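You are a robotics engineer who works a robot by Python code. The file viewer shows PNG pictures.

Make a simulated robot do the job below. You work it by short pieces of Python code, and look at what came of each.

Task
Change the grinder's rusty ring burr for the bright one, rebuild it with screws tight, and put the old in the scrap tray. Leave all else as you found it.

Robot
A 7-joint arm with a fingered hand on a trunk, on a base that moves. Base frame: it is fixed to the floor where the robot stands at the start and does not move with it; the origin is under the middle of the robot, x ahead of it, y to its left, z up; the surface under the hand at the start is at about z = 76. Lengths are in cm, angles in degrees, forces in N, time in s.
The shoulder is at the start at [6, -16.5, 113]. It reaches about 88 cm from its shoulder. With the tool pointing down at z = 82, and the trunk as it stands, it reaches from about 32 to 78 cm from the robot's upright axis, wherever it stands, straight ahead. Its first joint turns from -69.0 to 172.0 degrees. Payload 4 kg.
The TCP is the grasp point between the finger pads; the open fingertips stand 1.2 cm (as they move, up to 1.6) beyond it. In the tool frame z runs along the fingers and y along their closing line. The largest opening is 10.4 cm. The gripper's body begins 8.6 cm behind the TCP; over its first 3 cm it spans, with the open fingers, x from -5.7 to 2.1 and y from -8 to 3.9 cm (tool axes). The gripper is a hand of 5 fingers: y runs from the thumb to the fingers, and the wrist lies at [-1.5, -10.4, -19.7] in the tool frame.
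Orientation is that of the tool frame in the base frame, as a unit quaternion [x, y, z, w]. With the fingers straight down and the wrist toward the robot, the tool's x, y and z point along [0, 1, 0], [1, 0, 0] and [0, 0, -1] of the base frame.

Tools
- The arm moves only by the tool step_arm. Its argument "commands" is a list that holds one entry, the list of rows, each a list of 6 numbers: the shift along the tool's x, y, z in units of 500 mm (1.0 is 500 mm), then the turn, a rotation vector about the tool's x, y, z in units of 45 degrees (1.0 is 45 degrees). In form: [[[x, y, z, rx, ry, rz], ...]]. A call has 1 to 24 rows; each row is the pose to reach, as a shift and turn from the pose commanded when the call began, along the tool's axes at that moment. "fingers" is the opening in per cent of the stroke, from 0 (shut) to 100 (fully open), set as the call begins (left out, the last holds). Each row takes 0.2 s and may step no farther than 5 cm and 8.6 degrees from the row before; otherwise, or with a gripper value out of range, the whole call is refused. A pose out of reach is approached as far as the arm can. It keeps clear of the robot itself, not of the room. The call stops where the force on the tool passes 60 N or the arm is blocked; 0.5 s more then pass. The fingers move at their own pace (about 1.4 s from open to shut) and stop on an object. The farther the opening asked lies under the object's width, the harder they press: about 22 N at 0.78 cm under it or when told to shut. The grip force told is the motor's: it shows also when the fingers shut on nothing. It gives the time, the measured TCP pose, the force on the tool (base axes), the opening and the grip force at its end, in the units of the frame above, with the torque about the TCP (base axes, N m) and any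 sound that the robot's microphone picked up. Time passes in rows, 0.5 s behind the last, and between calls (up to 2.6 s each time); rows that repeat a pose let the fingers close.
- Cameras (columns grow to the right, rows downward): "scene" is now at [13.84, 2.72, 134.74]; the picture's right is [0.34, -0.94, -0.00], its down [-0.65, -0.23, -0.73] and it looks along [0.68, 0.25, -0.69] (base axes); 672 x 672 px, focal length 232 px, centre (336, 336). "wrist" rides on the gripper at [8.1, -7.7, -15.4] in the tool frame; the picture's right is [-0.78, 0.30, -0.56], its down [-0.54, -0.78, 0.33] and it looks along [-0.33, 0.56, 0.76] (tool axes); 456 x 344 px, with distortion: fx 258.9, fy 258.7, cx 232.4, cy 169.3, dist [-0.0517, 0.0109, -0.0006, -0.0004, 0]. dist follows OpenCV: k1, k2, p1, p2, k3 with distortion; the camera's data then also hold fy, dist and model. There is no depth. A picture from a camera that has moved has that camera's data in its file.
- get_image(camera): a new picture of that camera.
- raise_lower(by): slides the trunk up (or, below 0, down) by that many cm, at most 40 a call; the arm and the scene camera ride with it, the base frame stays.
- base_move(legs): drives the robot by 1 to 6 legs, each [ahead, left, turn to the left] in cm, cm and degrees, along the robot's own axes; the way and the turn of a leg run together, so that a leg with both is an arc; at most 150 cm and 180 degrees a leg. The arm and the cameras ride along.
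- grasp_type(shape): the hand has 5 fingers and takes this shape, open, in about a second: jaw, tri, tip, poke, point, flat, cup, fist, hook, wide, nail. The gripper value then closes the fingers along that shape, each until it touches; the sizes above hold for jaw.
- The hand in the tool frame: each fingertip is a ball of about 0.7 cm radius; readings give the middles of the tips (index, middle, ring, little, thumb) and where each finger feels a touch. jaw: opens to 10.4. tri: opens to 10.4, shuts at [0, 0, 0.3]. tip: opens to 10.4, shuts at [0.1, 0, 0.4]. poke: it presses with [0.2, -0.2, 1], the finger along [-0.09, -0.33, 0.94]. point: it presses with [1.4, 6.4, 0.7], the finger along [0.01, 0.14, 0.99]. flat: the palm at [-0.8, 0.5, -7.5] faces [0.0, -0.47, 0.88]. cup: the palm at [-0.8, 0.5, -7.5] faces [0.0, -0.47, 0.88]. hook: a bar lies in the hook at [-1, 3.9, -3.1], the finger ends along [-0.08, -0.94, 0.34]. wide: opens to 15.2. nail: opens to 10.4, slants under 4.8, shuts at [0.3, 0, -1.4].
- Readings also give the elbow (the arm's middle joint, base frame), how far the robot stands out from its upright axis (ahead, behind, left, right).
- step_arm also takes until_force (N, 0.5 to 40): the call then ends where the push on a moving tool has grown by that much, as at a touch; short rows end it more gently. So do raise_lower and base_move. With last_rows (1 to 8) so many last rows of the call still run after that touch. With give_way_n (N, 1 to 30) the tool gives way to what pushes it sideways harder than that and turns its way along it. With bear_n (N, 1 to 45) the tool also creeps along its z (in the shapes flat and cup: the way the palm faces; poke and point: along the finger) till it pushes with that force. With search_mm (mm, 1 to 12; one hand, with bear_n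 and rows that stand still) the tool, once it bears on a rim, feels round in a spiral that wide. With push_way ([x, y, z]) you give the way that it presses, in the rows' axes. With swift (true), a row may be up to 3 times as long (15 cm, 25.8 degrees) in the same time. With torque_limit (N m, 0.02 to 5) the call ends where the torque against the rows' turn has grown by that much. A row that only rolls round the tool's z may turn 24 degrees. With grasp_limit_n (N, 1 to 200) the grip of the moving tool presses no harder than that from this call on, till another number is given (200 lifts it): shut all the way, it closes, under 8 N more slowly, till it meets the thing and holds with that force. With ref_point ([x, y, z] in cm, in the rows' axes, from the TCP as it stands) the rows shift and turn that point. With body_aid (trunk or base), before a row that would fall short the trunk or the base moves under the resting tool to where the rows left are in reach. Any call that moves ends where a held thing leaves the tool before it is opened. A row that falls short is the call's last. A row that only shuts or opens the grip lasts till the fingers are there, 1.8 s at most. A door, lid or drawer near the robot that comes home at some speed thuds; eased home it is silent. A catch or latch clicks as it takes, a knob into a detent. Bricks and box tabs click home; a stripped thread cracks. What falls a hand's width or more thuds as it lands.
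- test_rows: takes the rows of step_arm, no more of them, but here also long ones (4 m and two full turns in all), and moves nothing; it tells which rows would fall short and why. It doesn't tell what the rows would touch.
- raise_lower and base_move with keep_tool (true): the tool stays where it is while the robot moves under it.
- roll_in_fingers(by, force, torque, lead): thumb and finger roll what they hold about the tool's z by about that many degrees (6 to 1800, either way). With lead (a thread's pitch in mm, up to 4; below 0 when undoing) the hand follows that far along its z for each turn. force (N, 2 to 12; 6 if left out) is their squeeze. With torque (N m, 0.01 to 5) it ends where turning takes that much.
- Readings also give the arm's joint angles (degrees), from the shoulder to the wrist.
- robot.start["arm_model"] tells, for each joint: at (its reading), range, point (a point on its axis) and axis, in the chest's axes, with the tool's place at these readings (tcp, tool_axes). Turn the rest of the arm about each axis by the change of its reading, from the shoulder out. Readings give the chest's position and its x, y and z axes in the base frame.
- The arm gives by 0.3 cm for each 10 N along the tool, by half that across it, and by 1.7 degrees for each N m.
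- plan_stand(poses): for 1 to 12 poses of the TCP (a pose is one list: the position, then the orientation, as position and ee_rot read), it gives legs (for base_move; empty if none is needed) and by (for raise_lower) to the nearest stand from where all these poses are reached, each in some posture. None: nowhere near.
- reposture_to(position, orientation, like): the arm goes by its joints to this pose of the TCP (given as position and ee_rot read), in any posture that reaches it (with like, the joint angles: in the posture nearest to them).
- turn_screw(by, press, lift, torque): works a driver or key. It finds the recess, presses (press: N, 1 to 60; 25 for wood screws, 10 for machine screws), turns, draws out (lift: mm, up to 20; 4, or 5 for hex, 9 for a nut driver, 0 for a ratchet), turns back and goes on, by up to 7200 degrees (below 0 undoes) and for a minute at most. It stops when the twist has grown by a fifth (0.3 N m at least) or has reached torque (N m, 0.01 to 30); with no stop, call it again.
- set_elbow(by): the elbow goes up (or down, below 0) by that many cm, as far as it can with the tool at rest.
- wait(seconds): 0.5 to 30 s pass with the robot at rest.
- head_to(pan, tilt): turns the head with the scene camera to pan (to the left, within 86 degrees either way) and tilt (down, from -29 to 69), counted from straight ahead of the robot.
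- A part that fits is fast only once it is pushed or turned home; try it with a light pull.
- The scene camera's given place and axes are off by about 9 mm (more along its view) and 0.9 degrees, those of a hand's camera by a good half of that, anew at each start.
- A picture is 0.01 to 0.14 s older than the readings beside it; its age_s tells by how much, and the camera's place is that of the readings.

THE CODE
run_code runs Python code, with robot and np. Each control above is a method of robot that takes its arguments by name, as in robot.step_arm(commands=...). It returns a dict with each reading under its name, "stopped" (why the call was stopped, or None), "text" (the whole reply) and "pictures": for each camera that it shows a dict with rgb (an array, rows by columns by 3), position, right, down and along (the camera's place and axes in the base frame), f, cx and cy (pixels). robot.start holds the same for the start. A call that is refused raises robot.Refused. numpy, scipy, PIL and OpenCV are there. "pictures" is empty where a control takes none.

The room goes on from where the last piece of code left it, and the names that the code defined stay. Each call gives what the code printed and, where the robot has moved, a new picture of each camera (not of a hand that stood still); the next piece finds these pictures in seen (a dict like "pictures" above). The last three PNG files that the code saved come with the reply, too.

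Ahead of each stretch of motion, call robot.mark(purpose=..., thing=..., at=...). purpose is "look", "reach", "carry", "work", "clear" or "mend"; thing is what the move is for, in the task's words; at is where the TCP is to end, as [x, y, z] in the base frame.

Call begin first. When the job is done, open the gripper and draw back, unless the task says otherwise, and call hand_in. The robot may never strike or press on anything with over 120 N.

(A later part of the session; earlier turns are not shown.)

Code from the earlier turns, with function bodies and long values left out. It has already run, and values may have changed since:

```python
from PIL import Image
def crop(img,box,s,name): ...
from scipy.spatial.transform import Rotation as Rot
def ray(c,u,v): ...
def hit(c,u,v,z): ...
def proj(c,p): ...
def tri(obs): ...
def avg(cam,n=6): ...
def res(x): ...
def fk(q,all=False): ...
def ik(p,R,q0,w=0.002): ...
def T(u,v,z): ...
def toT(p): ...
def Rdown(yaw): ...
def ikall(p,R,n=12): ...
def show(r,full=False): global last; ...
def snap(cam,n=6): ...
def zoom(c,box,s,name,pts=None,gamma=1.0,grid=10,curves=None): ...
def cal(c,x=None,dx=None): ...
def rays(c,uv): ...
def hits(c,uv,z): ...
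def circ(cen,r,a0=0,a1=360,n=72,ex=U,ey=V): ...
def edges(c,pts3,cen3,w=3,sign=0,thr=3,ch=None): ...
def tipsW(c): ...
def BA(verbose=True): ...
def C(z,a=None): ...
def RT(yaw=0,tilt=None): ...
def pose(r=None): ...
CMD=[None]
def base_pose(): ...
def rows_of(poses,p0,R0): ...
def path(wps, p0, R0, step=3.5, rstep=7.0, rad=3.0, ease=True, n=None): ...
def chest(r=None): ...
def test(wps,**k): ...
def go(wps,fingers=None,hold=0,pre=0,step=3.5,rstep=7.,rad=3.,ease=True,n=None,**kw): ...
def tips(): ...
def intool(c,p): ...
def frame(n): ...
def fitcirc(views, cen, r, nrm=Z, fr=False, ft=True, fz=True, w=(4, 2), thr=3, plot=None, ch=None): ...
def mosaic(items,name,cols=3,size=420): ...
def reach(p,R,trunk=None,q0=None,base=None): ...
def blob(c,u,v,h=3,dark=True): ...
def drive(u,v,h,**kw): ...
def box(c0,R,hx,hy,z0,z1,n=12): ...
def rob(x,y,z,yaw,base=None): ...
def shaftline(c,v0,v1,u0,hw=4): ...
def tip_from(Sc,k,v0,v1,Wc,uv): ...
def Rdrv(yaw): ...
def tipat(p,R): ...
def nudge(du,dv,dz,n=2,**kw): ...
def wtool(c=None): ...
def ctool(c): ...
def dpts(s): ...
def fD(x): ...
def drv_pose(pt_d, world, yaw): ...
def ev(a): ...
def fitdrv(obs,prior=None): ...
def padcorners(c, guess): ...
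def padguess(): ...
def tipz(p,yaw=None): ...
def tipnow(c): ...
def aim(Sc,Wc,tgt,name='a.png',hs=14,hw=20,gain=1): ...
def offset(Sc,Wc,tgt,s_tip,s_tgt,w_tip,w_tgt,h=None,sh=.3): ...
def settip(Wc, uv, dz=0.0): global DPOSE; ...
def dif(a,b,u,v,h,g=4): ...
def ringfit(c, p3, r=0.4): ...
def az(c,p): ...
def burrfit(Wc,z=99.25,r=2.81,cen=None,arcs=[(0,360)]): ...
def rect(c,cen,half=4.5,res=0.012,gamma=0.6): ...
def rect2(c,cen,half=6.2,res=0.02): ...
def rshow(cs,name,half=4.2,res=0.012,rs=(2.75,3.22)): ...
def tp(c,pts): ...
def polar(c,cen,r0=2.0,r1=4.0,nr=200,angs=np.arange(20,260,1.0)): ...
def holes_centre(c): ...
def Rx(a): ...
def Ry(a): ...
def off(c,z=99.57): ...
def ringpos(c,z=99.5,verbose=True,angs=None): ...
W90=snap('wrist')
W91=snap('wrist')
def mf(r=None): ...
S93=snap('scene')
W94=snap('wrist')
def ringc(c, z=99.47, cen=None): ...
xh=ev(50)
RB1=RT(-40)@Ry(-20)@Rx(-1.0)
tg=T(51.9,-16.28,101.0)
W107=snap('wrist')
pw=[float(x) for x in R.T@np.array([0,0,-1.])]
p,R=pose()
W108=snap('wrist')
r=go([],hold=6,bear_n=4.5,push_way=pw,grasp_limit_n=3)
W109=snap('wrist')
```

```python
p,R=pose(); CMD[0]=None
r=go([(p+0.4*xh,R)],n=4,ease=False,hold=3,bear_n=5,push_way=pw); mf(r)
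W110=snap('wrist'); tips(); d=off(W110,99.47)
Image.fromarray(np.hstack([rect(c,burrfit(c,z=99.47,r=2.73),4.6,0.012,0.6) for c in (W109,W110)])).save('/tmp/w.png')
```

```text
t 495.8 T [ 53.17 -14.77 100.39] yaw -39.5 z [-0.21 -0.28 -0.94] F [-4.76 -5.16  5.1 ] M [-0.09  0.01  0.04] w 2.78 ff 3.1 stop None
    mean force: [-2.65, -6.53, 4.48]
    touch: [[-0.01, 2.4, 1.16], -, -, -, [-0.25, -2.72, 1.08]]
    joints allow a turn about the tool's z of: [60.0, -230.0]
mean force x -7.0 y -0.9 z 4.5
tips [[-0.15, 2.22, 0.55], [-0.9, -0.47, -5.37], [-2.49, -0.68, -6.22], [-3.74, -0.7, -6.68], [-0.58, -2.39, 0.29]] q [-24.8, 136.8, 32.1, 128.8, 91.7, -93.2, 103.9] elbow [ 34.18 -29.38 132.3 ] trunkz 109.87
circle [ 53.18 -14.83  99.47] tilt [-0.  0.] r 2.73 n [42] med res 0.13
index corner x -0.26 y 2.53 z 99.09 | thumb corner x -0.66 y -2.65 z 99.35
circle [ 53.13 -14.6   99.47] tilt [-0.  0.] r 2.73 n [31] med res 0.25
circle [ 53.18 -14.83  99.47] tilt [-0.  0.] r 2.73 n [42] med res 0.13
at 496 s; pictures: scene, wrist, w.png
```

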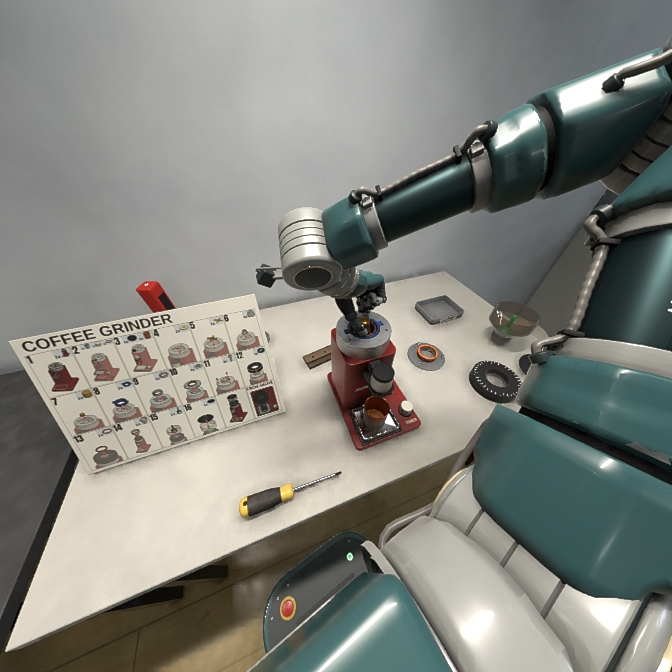

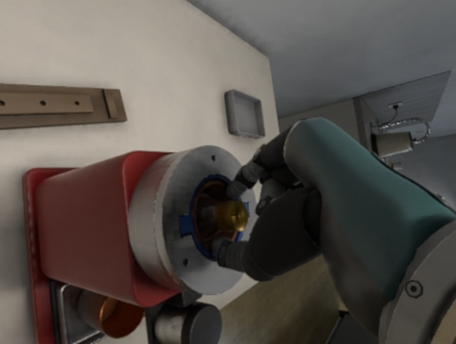

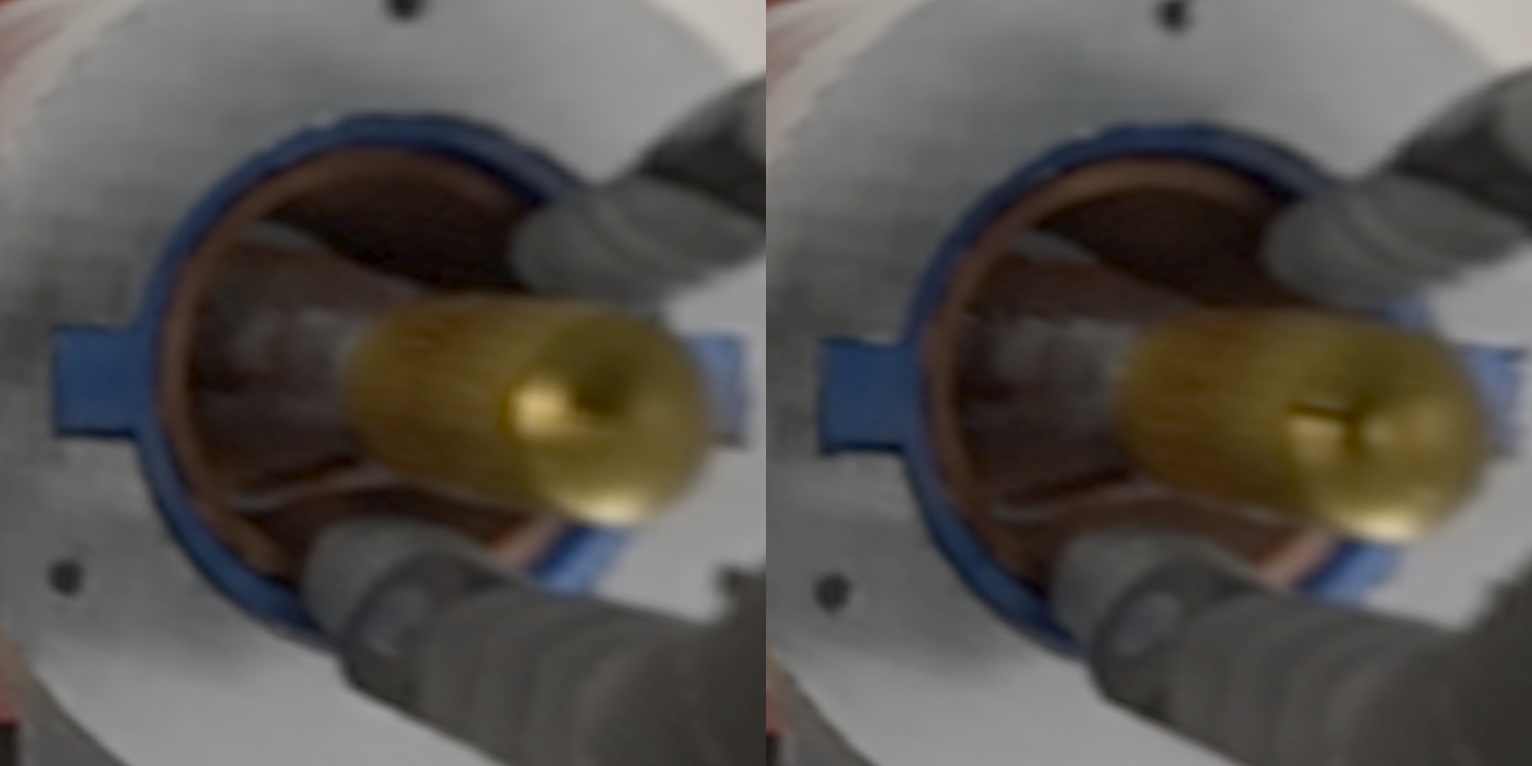

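```python
p,R=pose(); CMD[0]=None
r=go([(p+0.3*xh,R)],n=3,ease=False,hold=3,bear_n=5.5,push_way=pw); mf(r)
W111=snap('wrist'); tips(); d=off(W111,99.47)
Image.fromarray(np.hstack([rect(c,burrfit(c,z=99.47,r=2.73),4.6,0.012,0.6) for c in (W110,W111)])).save('/tmp/w.png')
```

```text
t 497.2 T [ 53.31 -14.68 100.45] yaw -39.6 z [-0.21 -0.28 -0.94] F [-6.39 -6.27  6.4 ] M [-0.14 -0.01  0.02] w 2.77 ff 2.8 stop None
    mean force: [-3.74, -8.52, 5.6]
    touch: [[-0.01, 2.54, 1.08], -, -, -, [-0.47, -2.78, 1.04]]
    joints allow a turn about the tool's z of: [50.0, -220.0]
mean force x -9.2 y -1.5 z 5.6
tips [[-0.15, 2.22, 0.55], [-0.9, -0.47, -5.37], [-2.49, -0.68, -6.22], [-3.74, -0.7, -6.68], [-0.63, -2.38, 0.28]] q [-25.2, 137.3, 32.3, 128.5, 91.8, -93.1, 104.0] elbow [ 34.13 -28.98 132.32] trunkz 109.87
circle [ 53.24 -14.7   99.47] tilt [ 0. -0.] r 2.73 n [46] med res 0.23
index corner x -0.24 y 2.63 z 99.15 | thumb corner x -0.68 y -2.55 z 99.44
circle [ 53.18 -14.83  99.47] tilt [-0.  0.] r 2.73 n [42] med res 0.13
circle [ 53.24 -14.7   99.47] tilt [ 0. -0.] r 2.73 n [46] med res 0.23
at 497 s; pictures: scene, wrist, w.png
```

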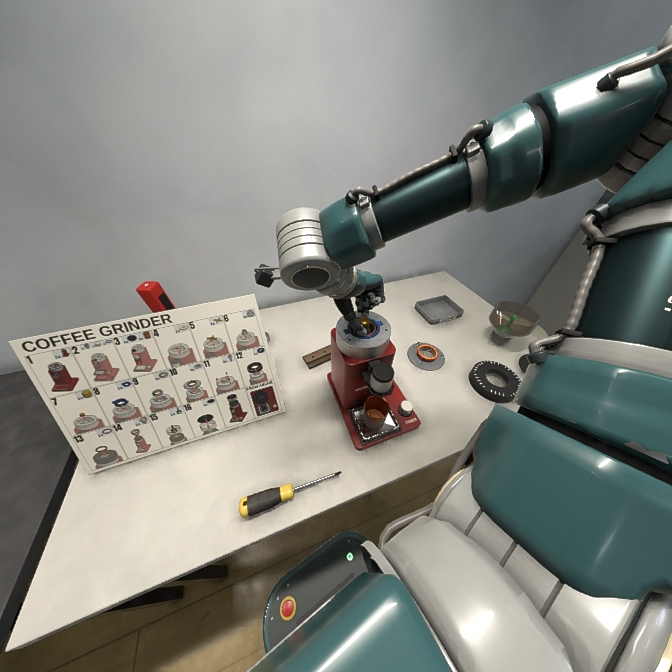

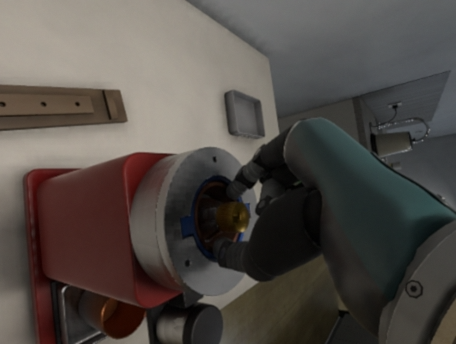

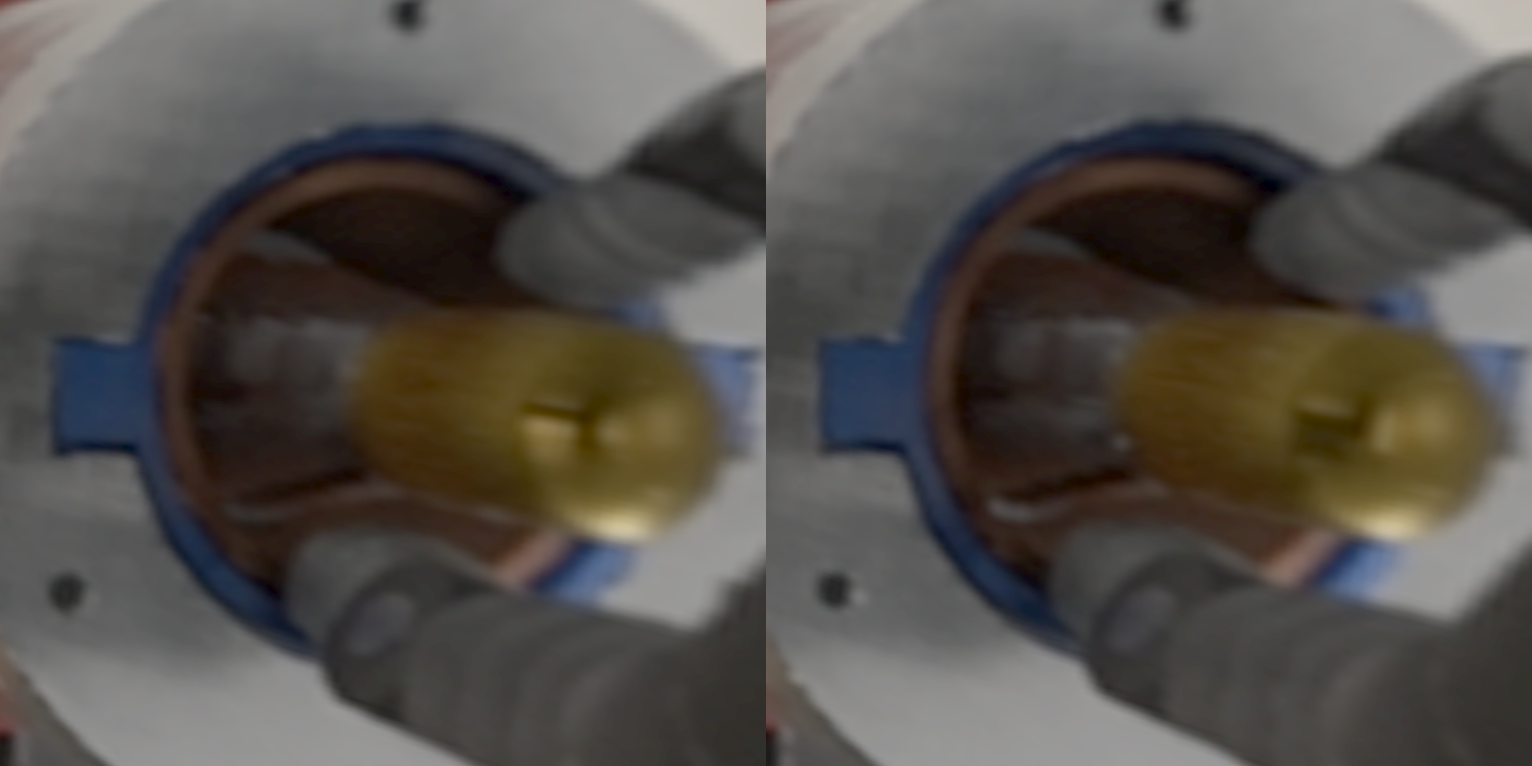

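```python
p,R=pose(); CMD[0]=None
ct=p+R@np.array([-0.3,-2.7,1.1]); Rz=Rot.from_euler('z',5.5,degrees=True).as_matrix()
p2=ct+Rz@(p-ct)-0.05*xh; R2=Rz@R
r=go([(p2,R2)],n=4,ease=False,hold=2,bear_n=5.5,push_way=pw)
xh=ev(55.5); yh=ev(-34.5); mf(r)
W112=snap('wrist'); tips(); d=off(W112,99.47)
Image.fromarray(np.hstack([rect(c,burrfit(c,z=99.47,r=2.73),4.6,0.012,0.6) for c in (W91,W112)])).save('/tmp/w.png')
```

```text
t 498.6 T [ 53.35 -14.46 100.48] yaw -34.5 z [-0.18 -0.29 -0.94] F [-5.16 -7.18  7.1 ] M [-0.13  0.04 -0.01] w 2.77 ff 2.5 stop None
    mean force: [-2.02, -8.5, 6.39]
    touch: [[0.09, 2.6, 1.08], -, -, -, [-0.29, -2.88, 1.1]]
    joints allow a turn about the tool's z of: [60.0, -220.0]
mean force x -8.7 y -0.6 z 6.4
tips [[-0.15, 2.22, 0.55], [-0.9, -0.47, -5.37], [-2.49, -0.68, -6.22], [-3.74, -0.7, -6.68], [-0.6, -2.39, 0.32]] q [-24.1, 136.0, 32.4, 130.3, 89.5, -91.6, 100.7] elbow [ 33.62 -29.61 132.23] trunkz 109.87
circle [ 53.21 -14.71  99.47] tilt [0. 0.] r 2.73 n [45] med res 0.12
index corner x -0.04 y 2.55 z 99.18 | thumb corner x -0.42 y -2.63 z 99.41
circle [ 53.23 -14.74  99.47] tilt [-0.  0.] r 2.73 n [42] med res 0.14
circle [ 53.21 -14.71  99.47] tilt [0. 0.] r 2.73 n [45] med res 0.12
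at 499 s; pictures: scene, wrist, w.png
```

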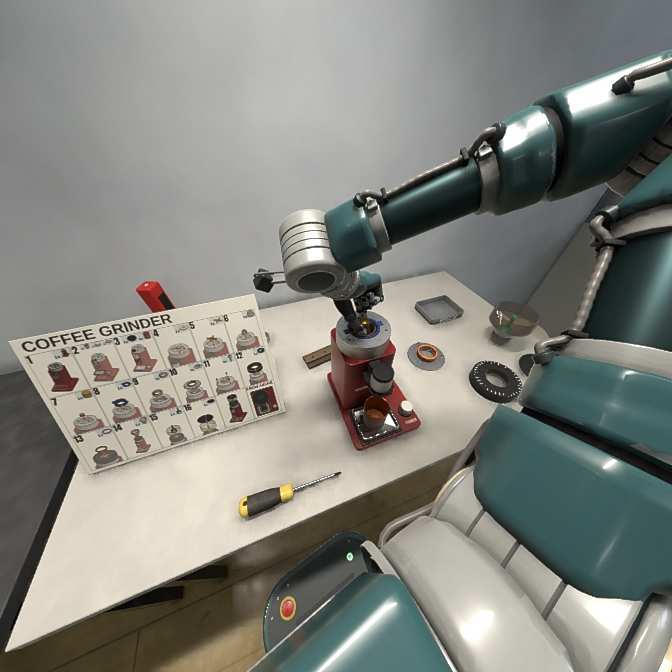

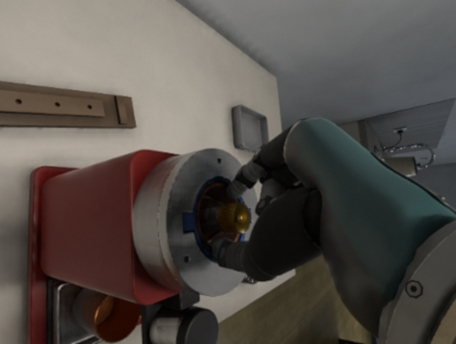

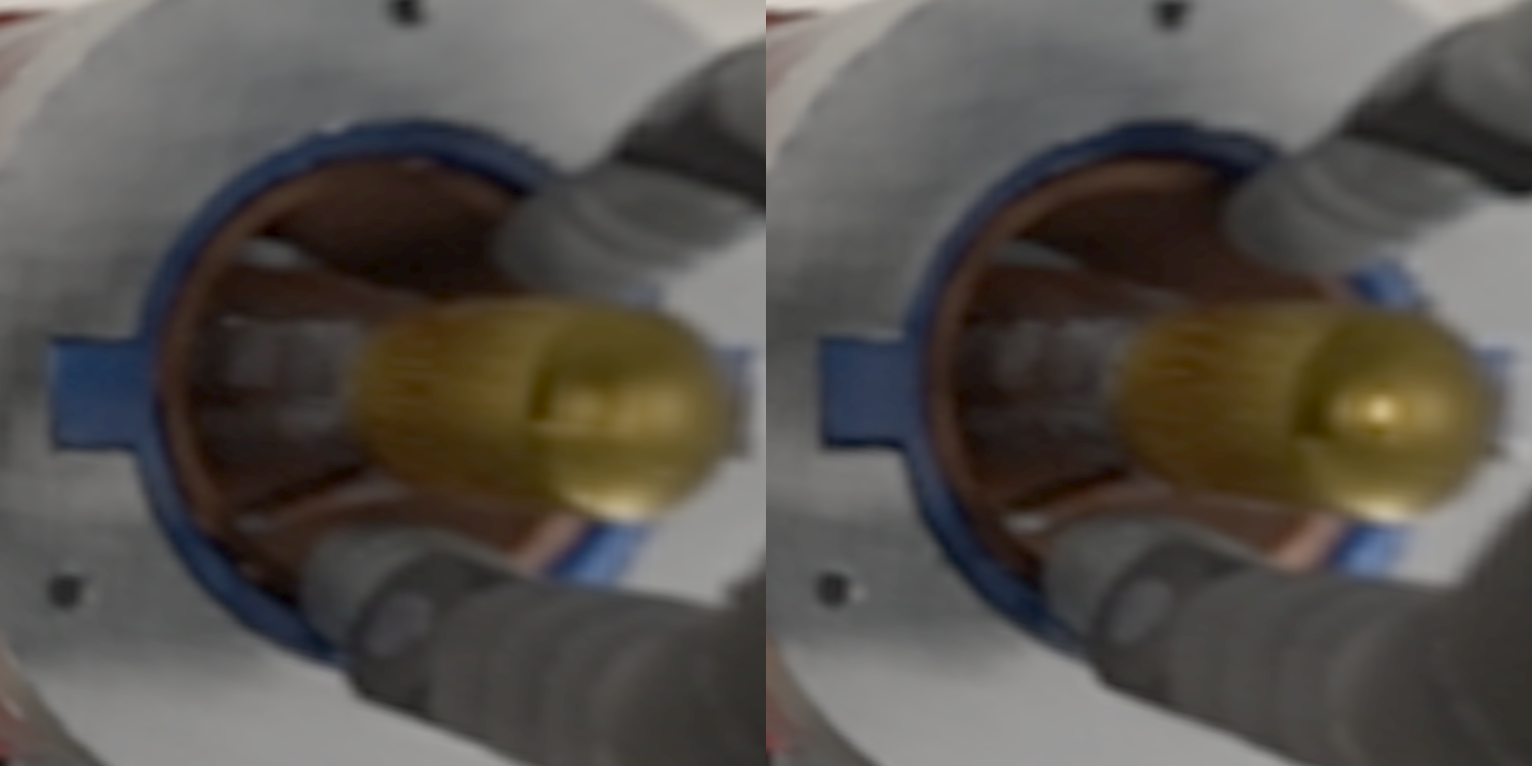

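```python
p,R=pose(); CMD[0]=None
ci=p+R@np.array([0.1,2.6,1.15]); Rz=Rot.from_euler('z',2.5,degrees=True).as_matrix()
p2=ci+Rz@(p-ci)-0.5*xh; R2=Rz@R
r=go([(p2,R2)],n=3,ease=False,hold=2)
xh=ev(58); yh=ev(-32); mf(r)
r=go([],hold=7,bear_n=16,push_way=pw); mf(r)
r=go([],hold=3,grasp_limit_n=5); mf(r)
W113=snap('wrist'); tips(); d=off(W113,99.47)
Image.fromarray(np.hstack([rect(c,burrfit(c,z=99.47,r=2.73),4.6,0.012,0.6) for c in (W112,W113)])).save('/tmp/w.png')
```

```text
t 499.7 T [ 53.27 -14.66 100.45] yaw -31.9 z [-0.17 -0.3  -0.94] F [-2.01 -2.15  5.  ] M [-0.03  0.05  0.01] w 2.82 ff 3.4 stop None
    mean force: [-1.17, -2.42, 4.71]
    touch: [[0.13, 2.63, 1.17], -, -, -, [-0.1, -2.78, 1.1]]
    joints allow a turn about the tool's z of: [60.0, -220.0]
mean force x -2.5 y -0.9 z 4.7
t 501.3 T [ 53.27 -14.67 100.42] yaw -31.7 z [-0.16 -0.3  -0.94] F [-1.92 -0.09 18.8 ] M [-0.1   0.02 -0.07] w 2.85 ff 2.8 stop None
    mean force: [-1.21, -0.96, 14.22]
    touch: [[0.2, 2.56, 1.11], -, -, -, [-0.08, -3.02, 1.11]]
    joints allow a turn about the tool's z of: [60.0, -230.0]
mean force x -1.1 y -1.1 z 14.2
t 502.0 T [ 53.27 -14.69 100.42] yaw -31.8 z [-0.16 -0.3  -0.94] F [-1.85 -1.34 18.  ] M [-0.06  0.02 -0.07] w 2.92 ff 5.1 stop None
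    mean force: [-1.2, -1.21, 17.64]
    touch: [[0.22, 2.58, 1.12], -, -, -, [-0.15, -3.03, 1.11]]
    joints allow a turn about the tool's z of: [60.0, -230.0]
mean force x -1.3 y -1.1 z 17.6
tips [[-0.11, 2.31, 0.35], [-0.85, -0.32, -5.6], [-2.52, -0.55, -6.24], [-3.65, -0.75, -6.89], [-0.37, -2.46, 0.38]] q [-22.9, 134.5, 31.6, 131.7, 87.4, -90.7, 98.9] elbow [ 33.25 -30.27 131.56] trunkz 109.89
circle [ 53.19 -14.65  99.47] tilt [-0.  0.] r 2.73 n [47] med res 0.17
index corner x -0.19 y 2.76 z 99.31 | thumb corner x -0.50 y -2.58 z 99.20
circle [ 53.21 -14.71  99.47] tilt [0. 0.] r 2.73 n [45] med res 0.12
circle [ 53.19 -14.65  99.47] tilt [-0.  0.] r 2.73 n [47] med res 0.17
at 502 s; pictures: scene, wrist, w.png
```

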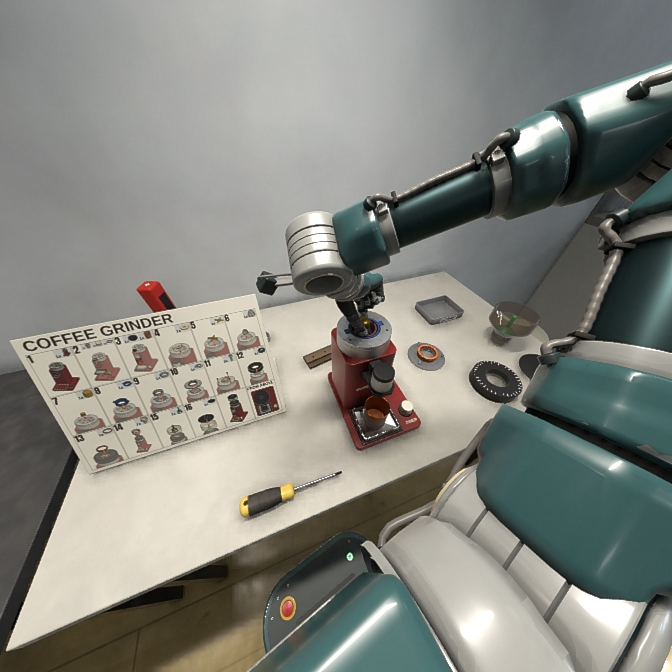

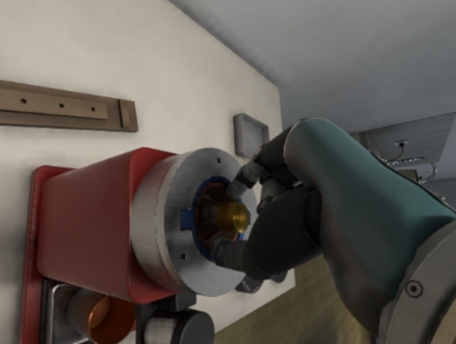

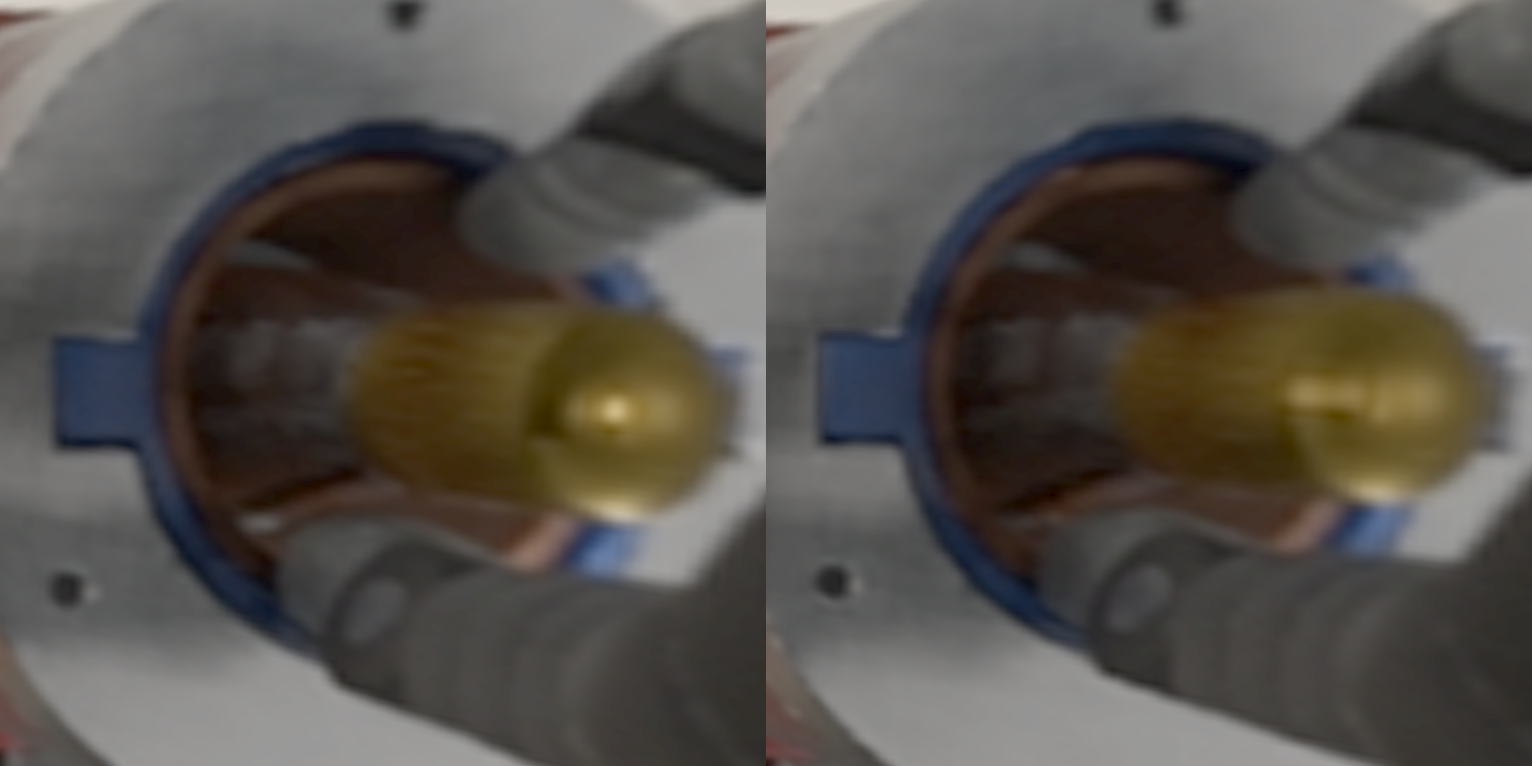

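```python
p,R=pose(); CMD[0]=None
robot.mark(purpose='carry',thing='rusty ring burr',at=[float(x) for x in p+[0,0,5]])
r=go([(p-0.22*xh-0.07*yh+[0,0,0.55],R)],n=3,ease=False,hold=2); mf(r); tips()
```

```text
t 503.1 T [ 53.11 -14.77 100.45] yaw -31.6 z [-0.17 -0.3  -0.94] F [0.63 1.8  5.2 ] M [-0.01 -0.03  0.07] w 2.91 ff 5.3 stop None
    mean force: [0.3, 1.59, 5.33]
    touch: [[0.27, 2.62, 1.12], -, -, -, [0.05, -2.84, 1.08]]
    joints allow a turn about the tool's z of: [60.0, -220.0]
mean force x 1.6 y 0.1 z 5.3
tips [[0.03, 2.23, 0.4], [-0.91, -0.34, -5.72], [-2.52, -0.55, -6.24], [-3.65, -0.75, -6.89], [-0.2, -2.45, 0.36]] q [-22.0, 133.8, 31.3, 132.2, 87.6, -90.9, 98.2] elbow [ 32.6  -30.12 131.33] trunkz 109.77
at 503 s; pictures: scene, wrist
```

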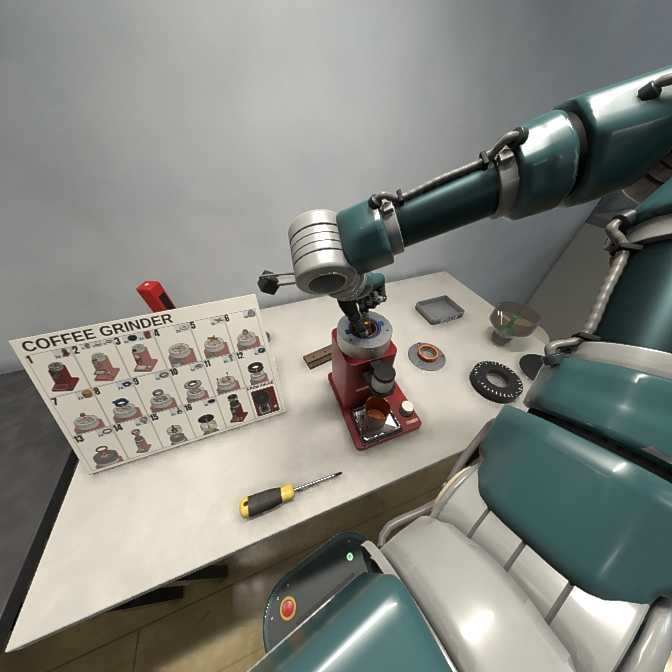

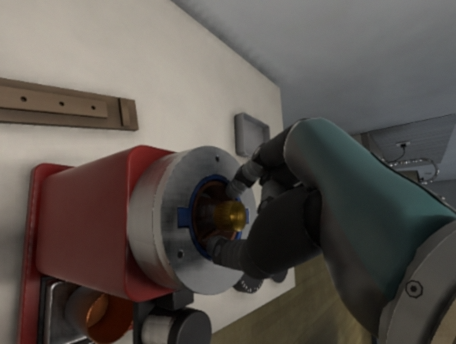

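```python
p,R=base_pose()
r=go([(p-0.03*xh+[0,0,0.65],R)],n=4,ease=False,hold=2); mf(r)
W114=snap('wrist'); S114=snap('scene'); tips()
mosaic([(W113,214,215,55),(W114,214,215,55)],'/tmp/w.png',cols=2,size=900)
mosaic([(S93,364,327,35),(S114,364,327,35)],'/tmp/s.png',cols=2,size=700)
```

```text
t 504.4 T [ 52.97 -14.8  100.85] yaw -31.9 z [-0.17 -0.3  -0.94] F [-0.52 -0.64 -0.8 ] M [-0.03 -0.01 -0.03] w 2.85 ff 4.7 stop None
    mean force: [-0.15, -0.69, -0.84]
    touch: [[0.36, 2.59, 1.25], -, -, -, [0.42, -2.83, 1.17]]
    joints allow a turn about the tool's z of: [60.0, -220.0]
mean force x -0.7 y -0.1 z -0.8
tips [[0.06, 2.35, 0.36], [-0.91, -0.34, -5.72], [-2.4, -0.44, -6.39], [-3.73, -0.57, -6.94], [-0.05, -2.4, 0.4]] q [-21.4, 133.8, 31.6, 132.1, 88.4, -91.3, 97.8] elbow [ 32.71 -30.67 131.74] trunkz 109.75
at 504 s; pictures: scene, wrist, w.png, s.png
```

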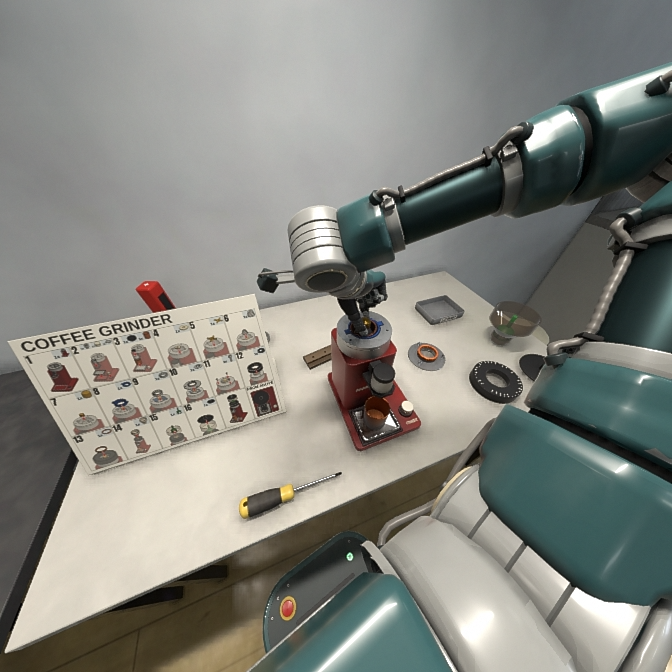

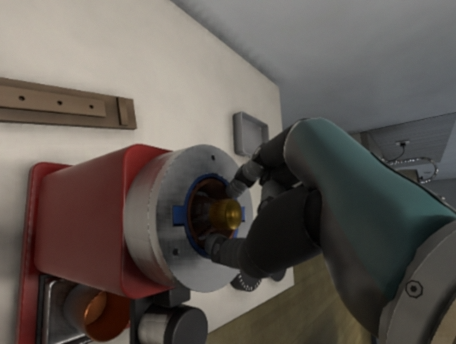

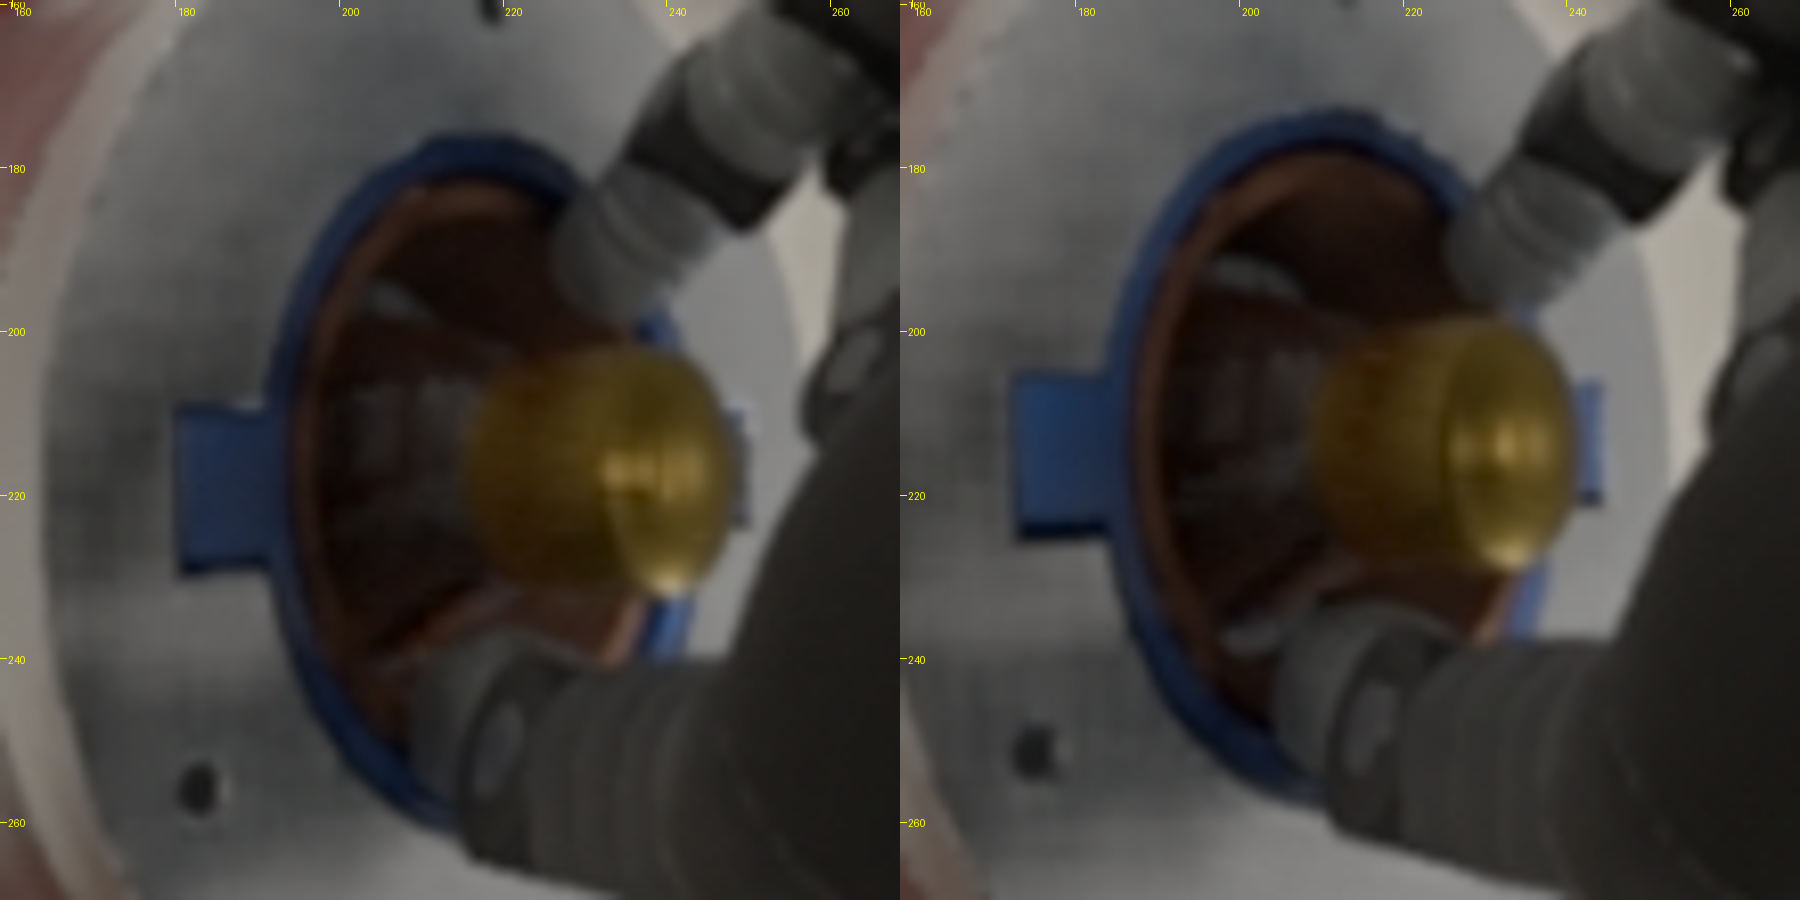

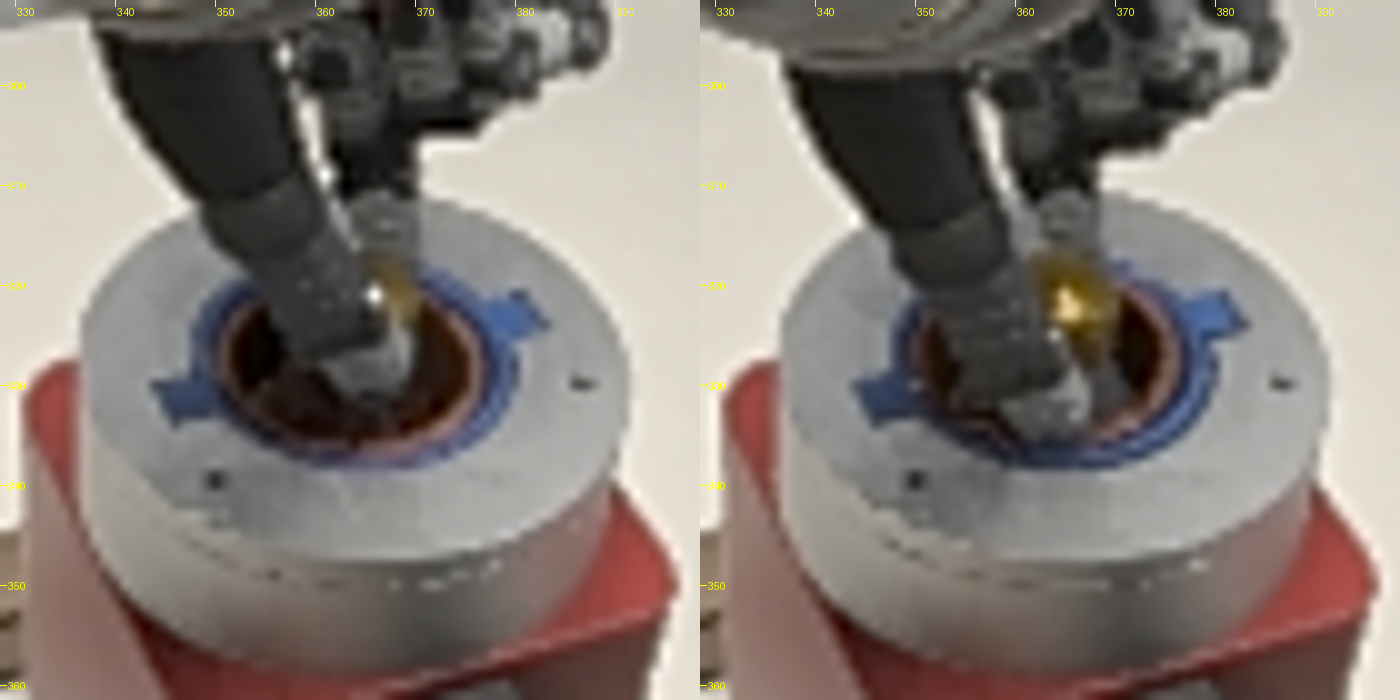

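```python
p,R=base_pose()
r=go([(p-0.17*xh+[0,0,0.1],R),(p-0.2*xh+[0,0,0.65],R)],n=5,ease=False,rad=0.05,hold=2); mf(r)
W115=snap('wrist'); S115=snap('scene'); tips()
mosaic([(W114,214,215,55),(W115,214,215,55)],'/tmp/w.png',cols=2,size=900)
mosaic([(S114,364,327,35),(S115,364,327,35)],'/tmp/s.png',cols=2,size=700)
```

```text
t 506.3 T [ 53.06 -14.85 101.47] yaw -31.9 z [-0.17 -0.3  -0.94] F [-0.9   0.43 -1.1 ] M [ 0.    0.03 -0.02] w 2.22 ff 0.8 stop None
    mean force: [-0.91, 0.04, -0.46]
    touch: [-, -, -, -, [0.14, -1.19, 0.28]]
    joints allow a turn about the tool's z of: [60.0, -220.0]
mean force x -0.1 y -0.9 z -0.5
tips [[-0.1, 1.73, 0.39], [-0.88, -0.27, -5.2], [-2.51, -0.6, -6.01], [-3.5, -0.8, -6.61], [0.01, -1.89, 0.32]] q [-20.4, 133.6, 31.7, 131.7, 89.1, -91.7, 96.7] elbow [ 32.14 -31.15 131.78] trunkz 109.75
at 506 s; pictures: scene, wrist, w.png, s.png
```

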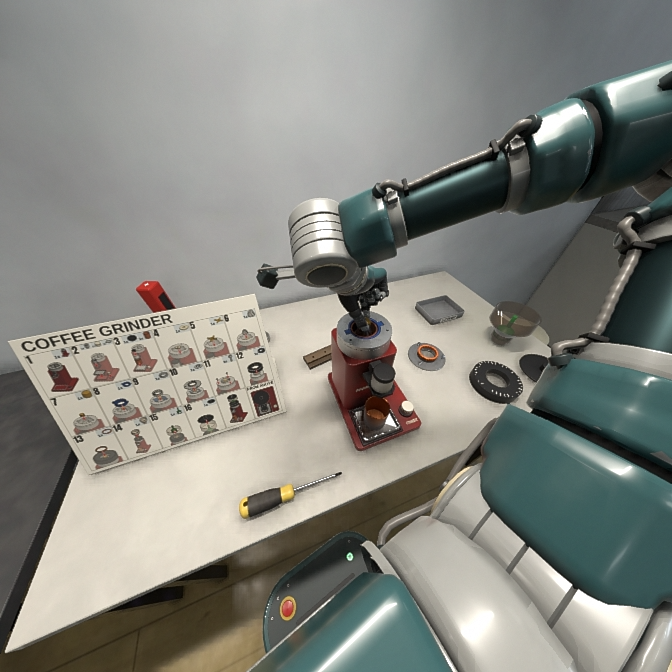

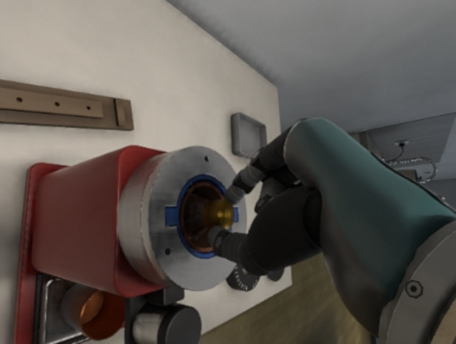

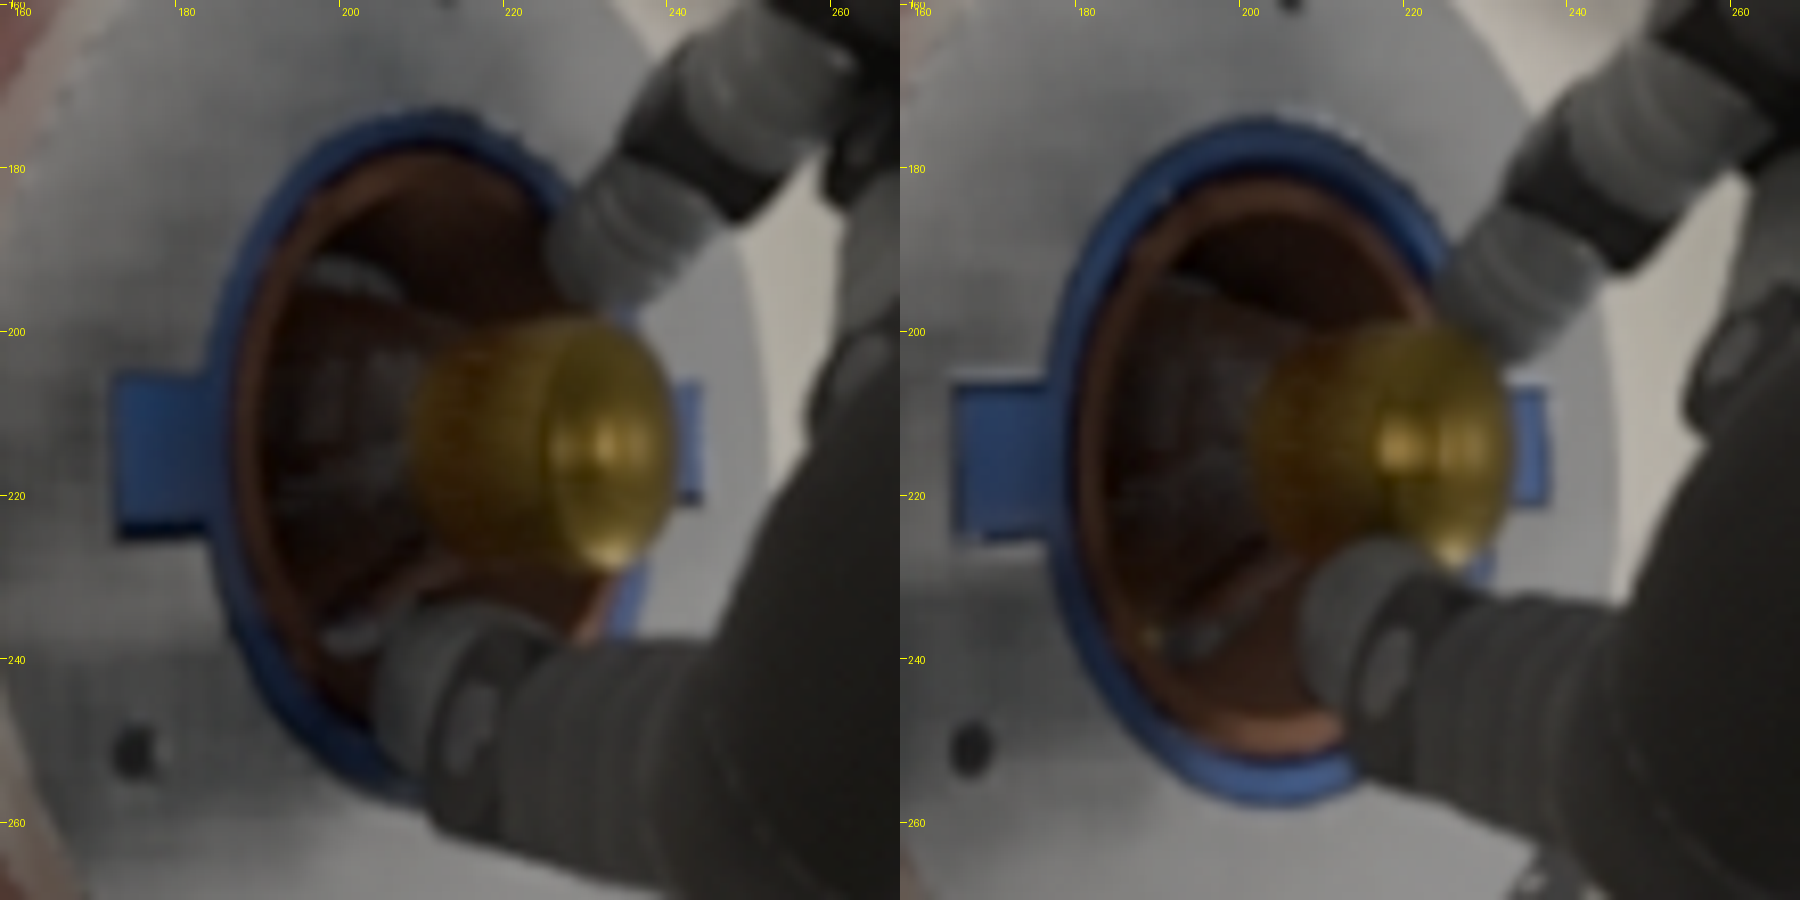

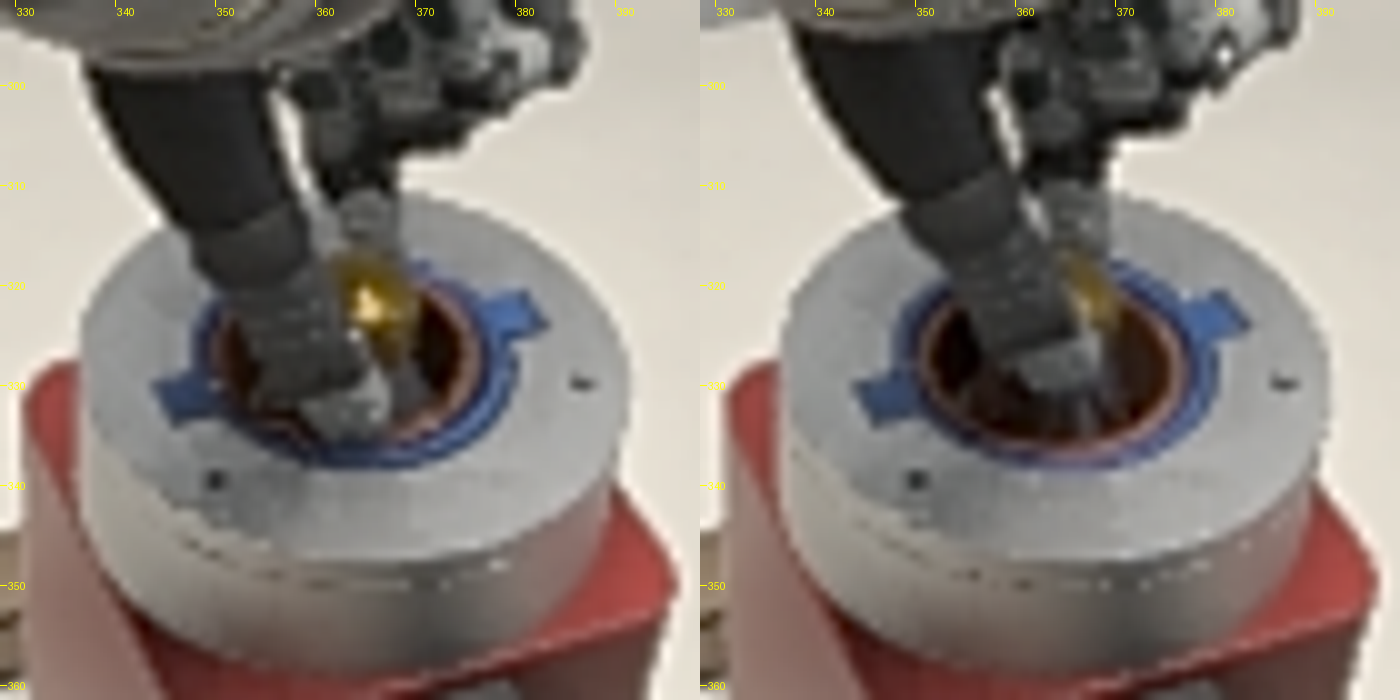

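```python
CMD[0]=None; p,R=pose()
xh=ev(50); yh=ev(-40)
tg=T(51.88,-16.28,100.95)
robot.mark(purpose='mend',thing='rusty ring burr',at=[float(x) for x in tg-[0,0,0.3]])
go([(p-1.0*xh-[0,0,0.1],RB1),(tg,RB1)],n=5,hold=1,grasp_limit_n=3)
W116=snap('wrist'); tips(); d=off(W116,99.47)
Image.fromarray(np.hstack([rect(c,burrfit(c,z=99.47,r=2.73),4.6,0.012,0.6) for c in (W107,W116)])).save('/tmp/w.png')
```

```text
t 507.2 T [ 52.86 -15.11 101.46] yaw -32.6 z [-0.17 -0.29 -0.94] F [-0.04 -0.09  0.3 ] M [-0.03 -0.01  0.03] w 2.53 ff 0.1 stop stopped in row 3: the held thing left the tool; the commanded pose is now the measured one
    joints allow a turn about the tool's z of: [60.0, -220.0]
    stopped in row 3: the held thing left the tool; the commanded pose is now the measured one
tips [[0.01, 1.86, 0.36], [-0.79, -0.45, -4.68], [-2.42, -0.75, -5.46], [-3.57, -0.85, -6.22], [0.01, -2.05, 0.34]] q [-20.3, 133.6, 31.4, 131.7, 89.4, -92.0, 97.3] elbow [ 32.15 -30.95 132.12] trunkz 109.75
circle [ 53.06 -14.67  99.47] tilt [-0.  0.] r 2.73 n [52] med res 0.26
index corner x -0.28 y 2.34 z 100.27 | thumb corner x -0.89 y -2.09 z 100.18
circle [ 53.27 -14.74  99.47] tilt [-0.  0.] r 2.73 n [57] med res 0.26
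circle [ 53.06 -14.67  99.47] tilt [-0.  0.] r 2.73 n [52] med res 0.26
at 507 s; pictures: scene, wrist, w.png
```

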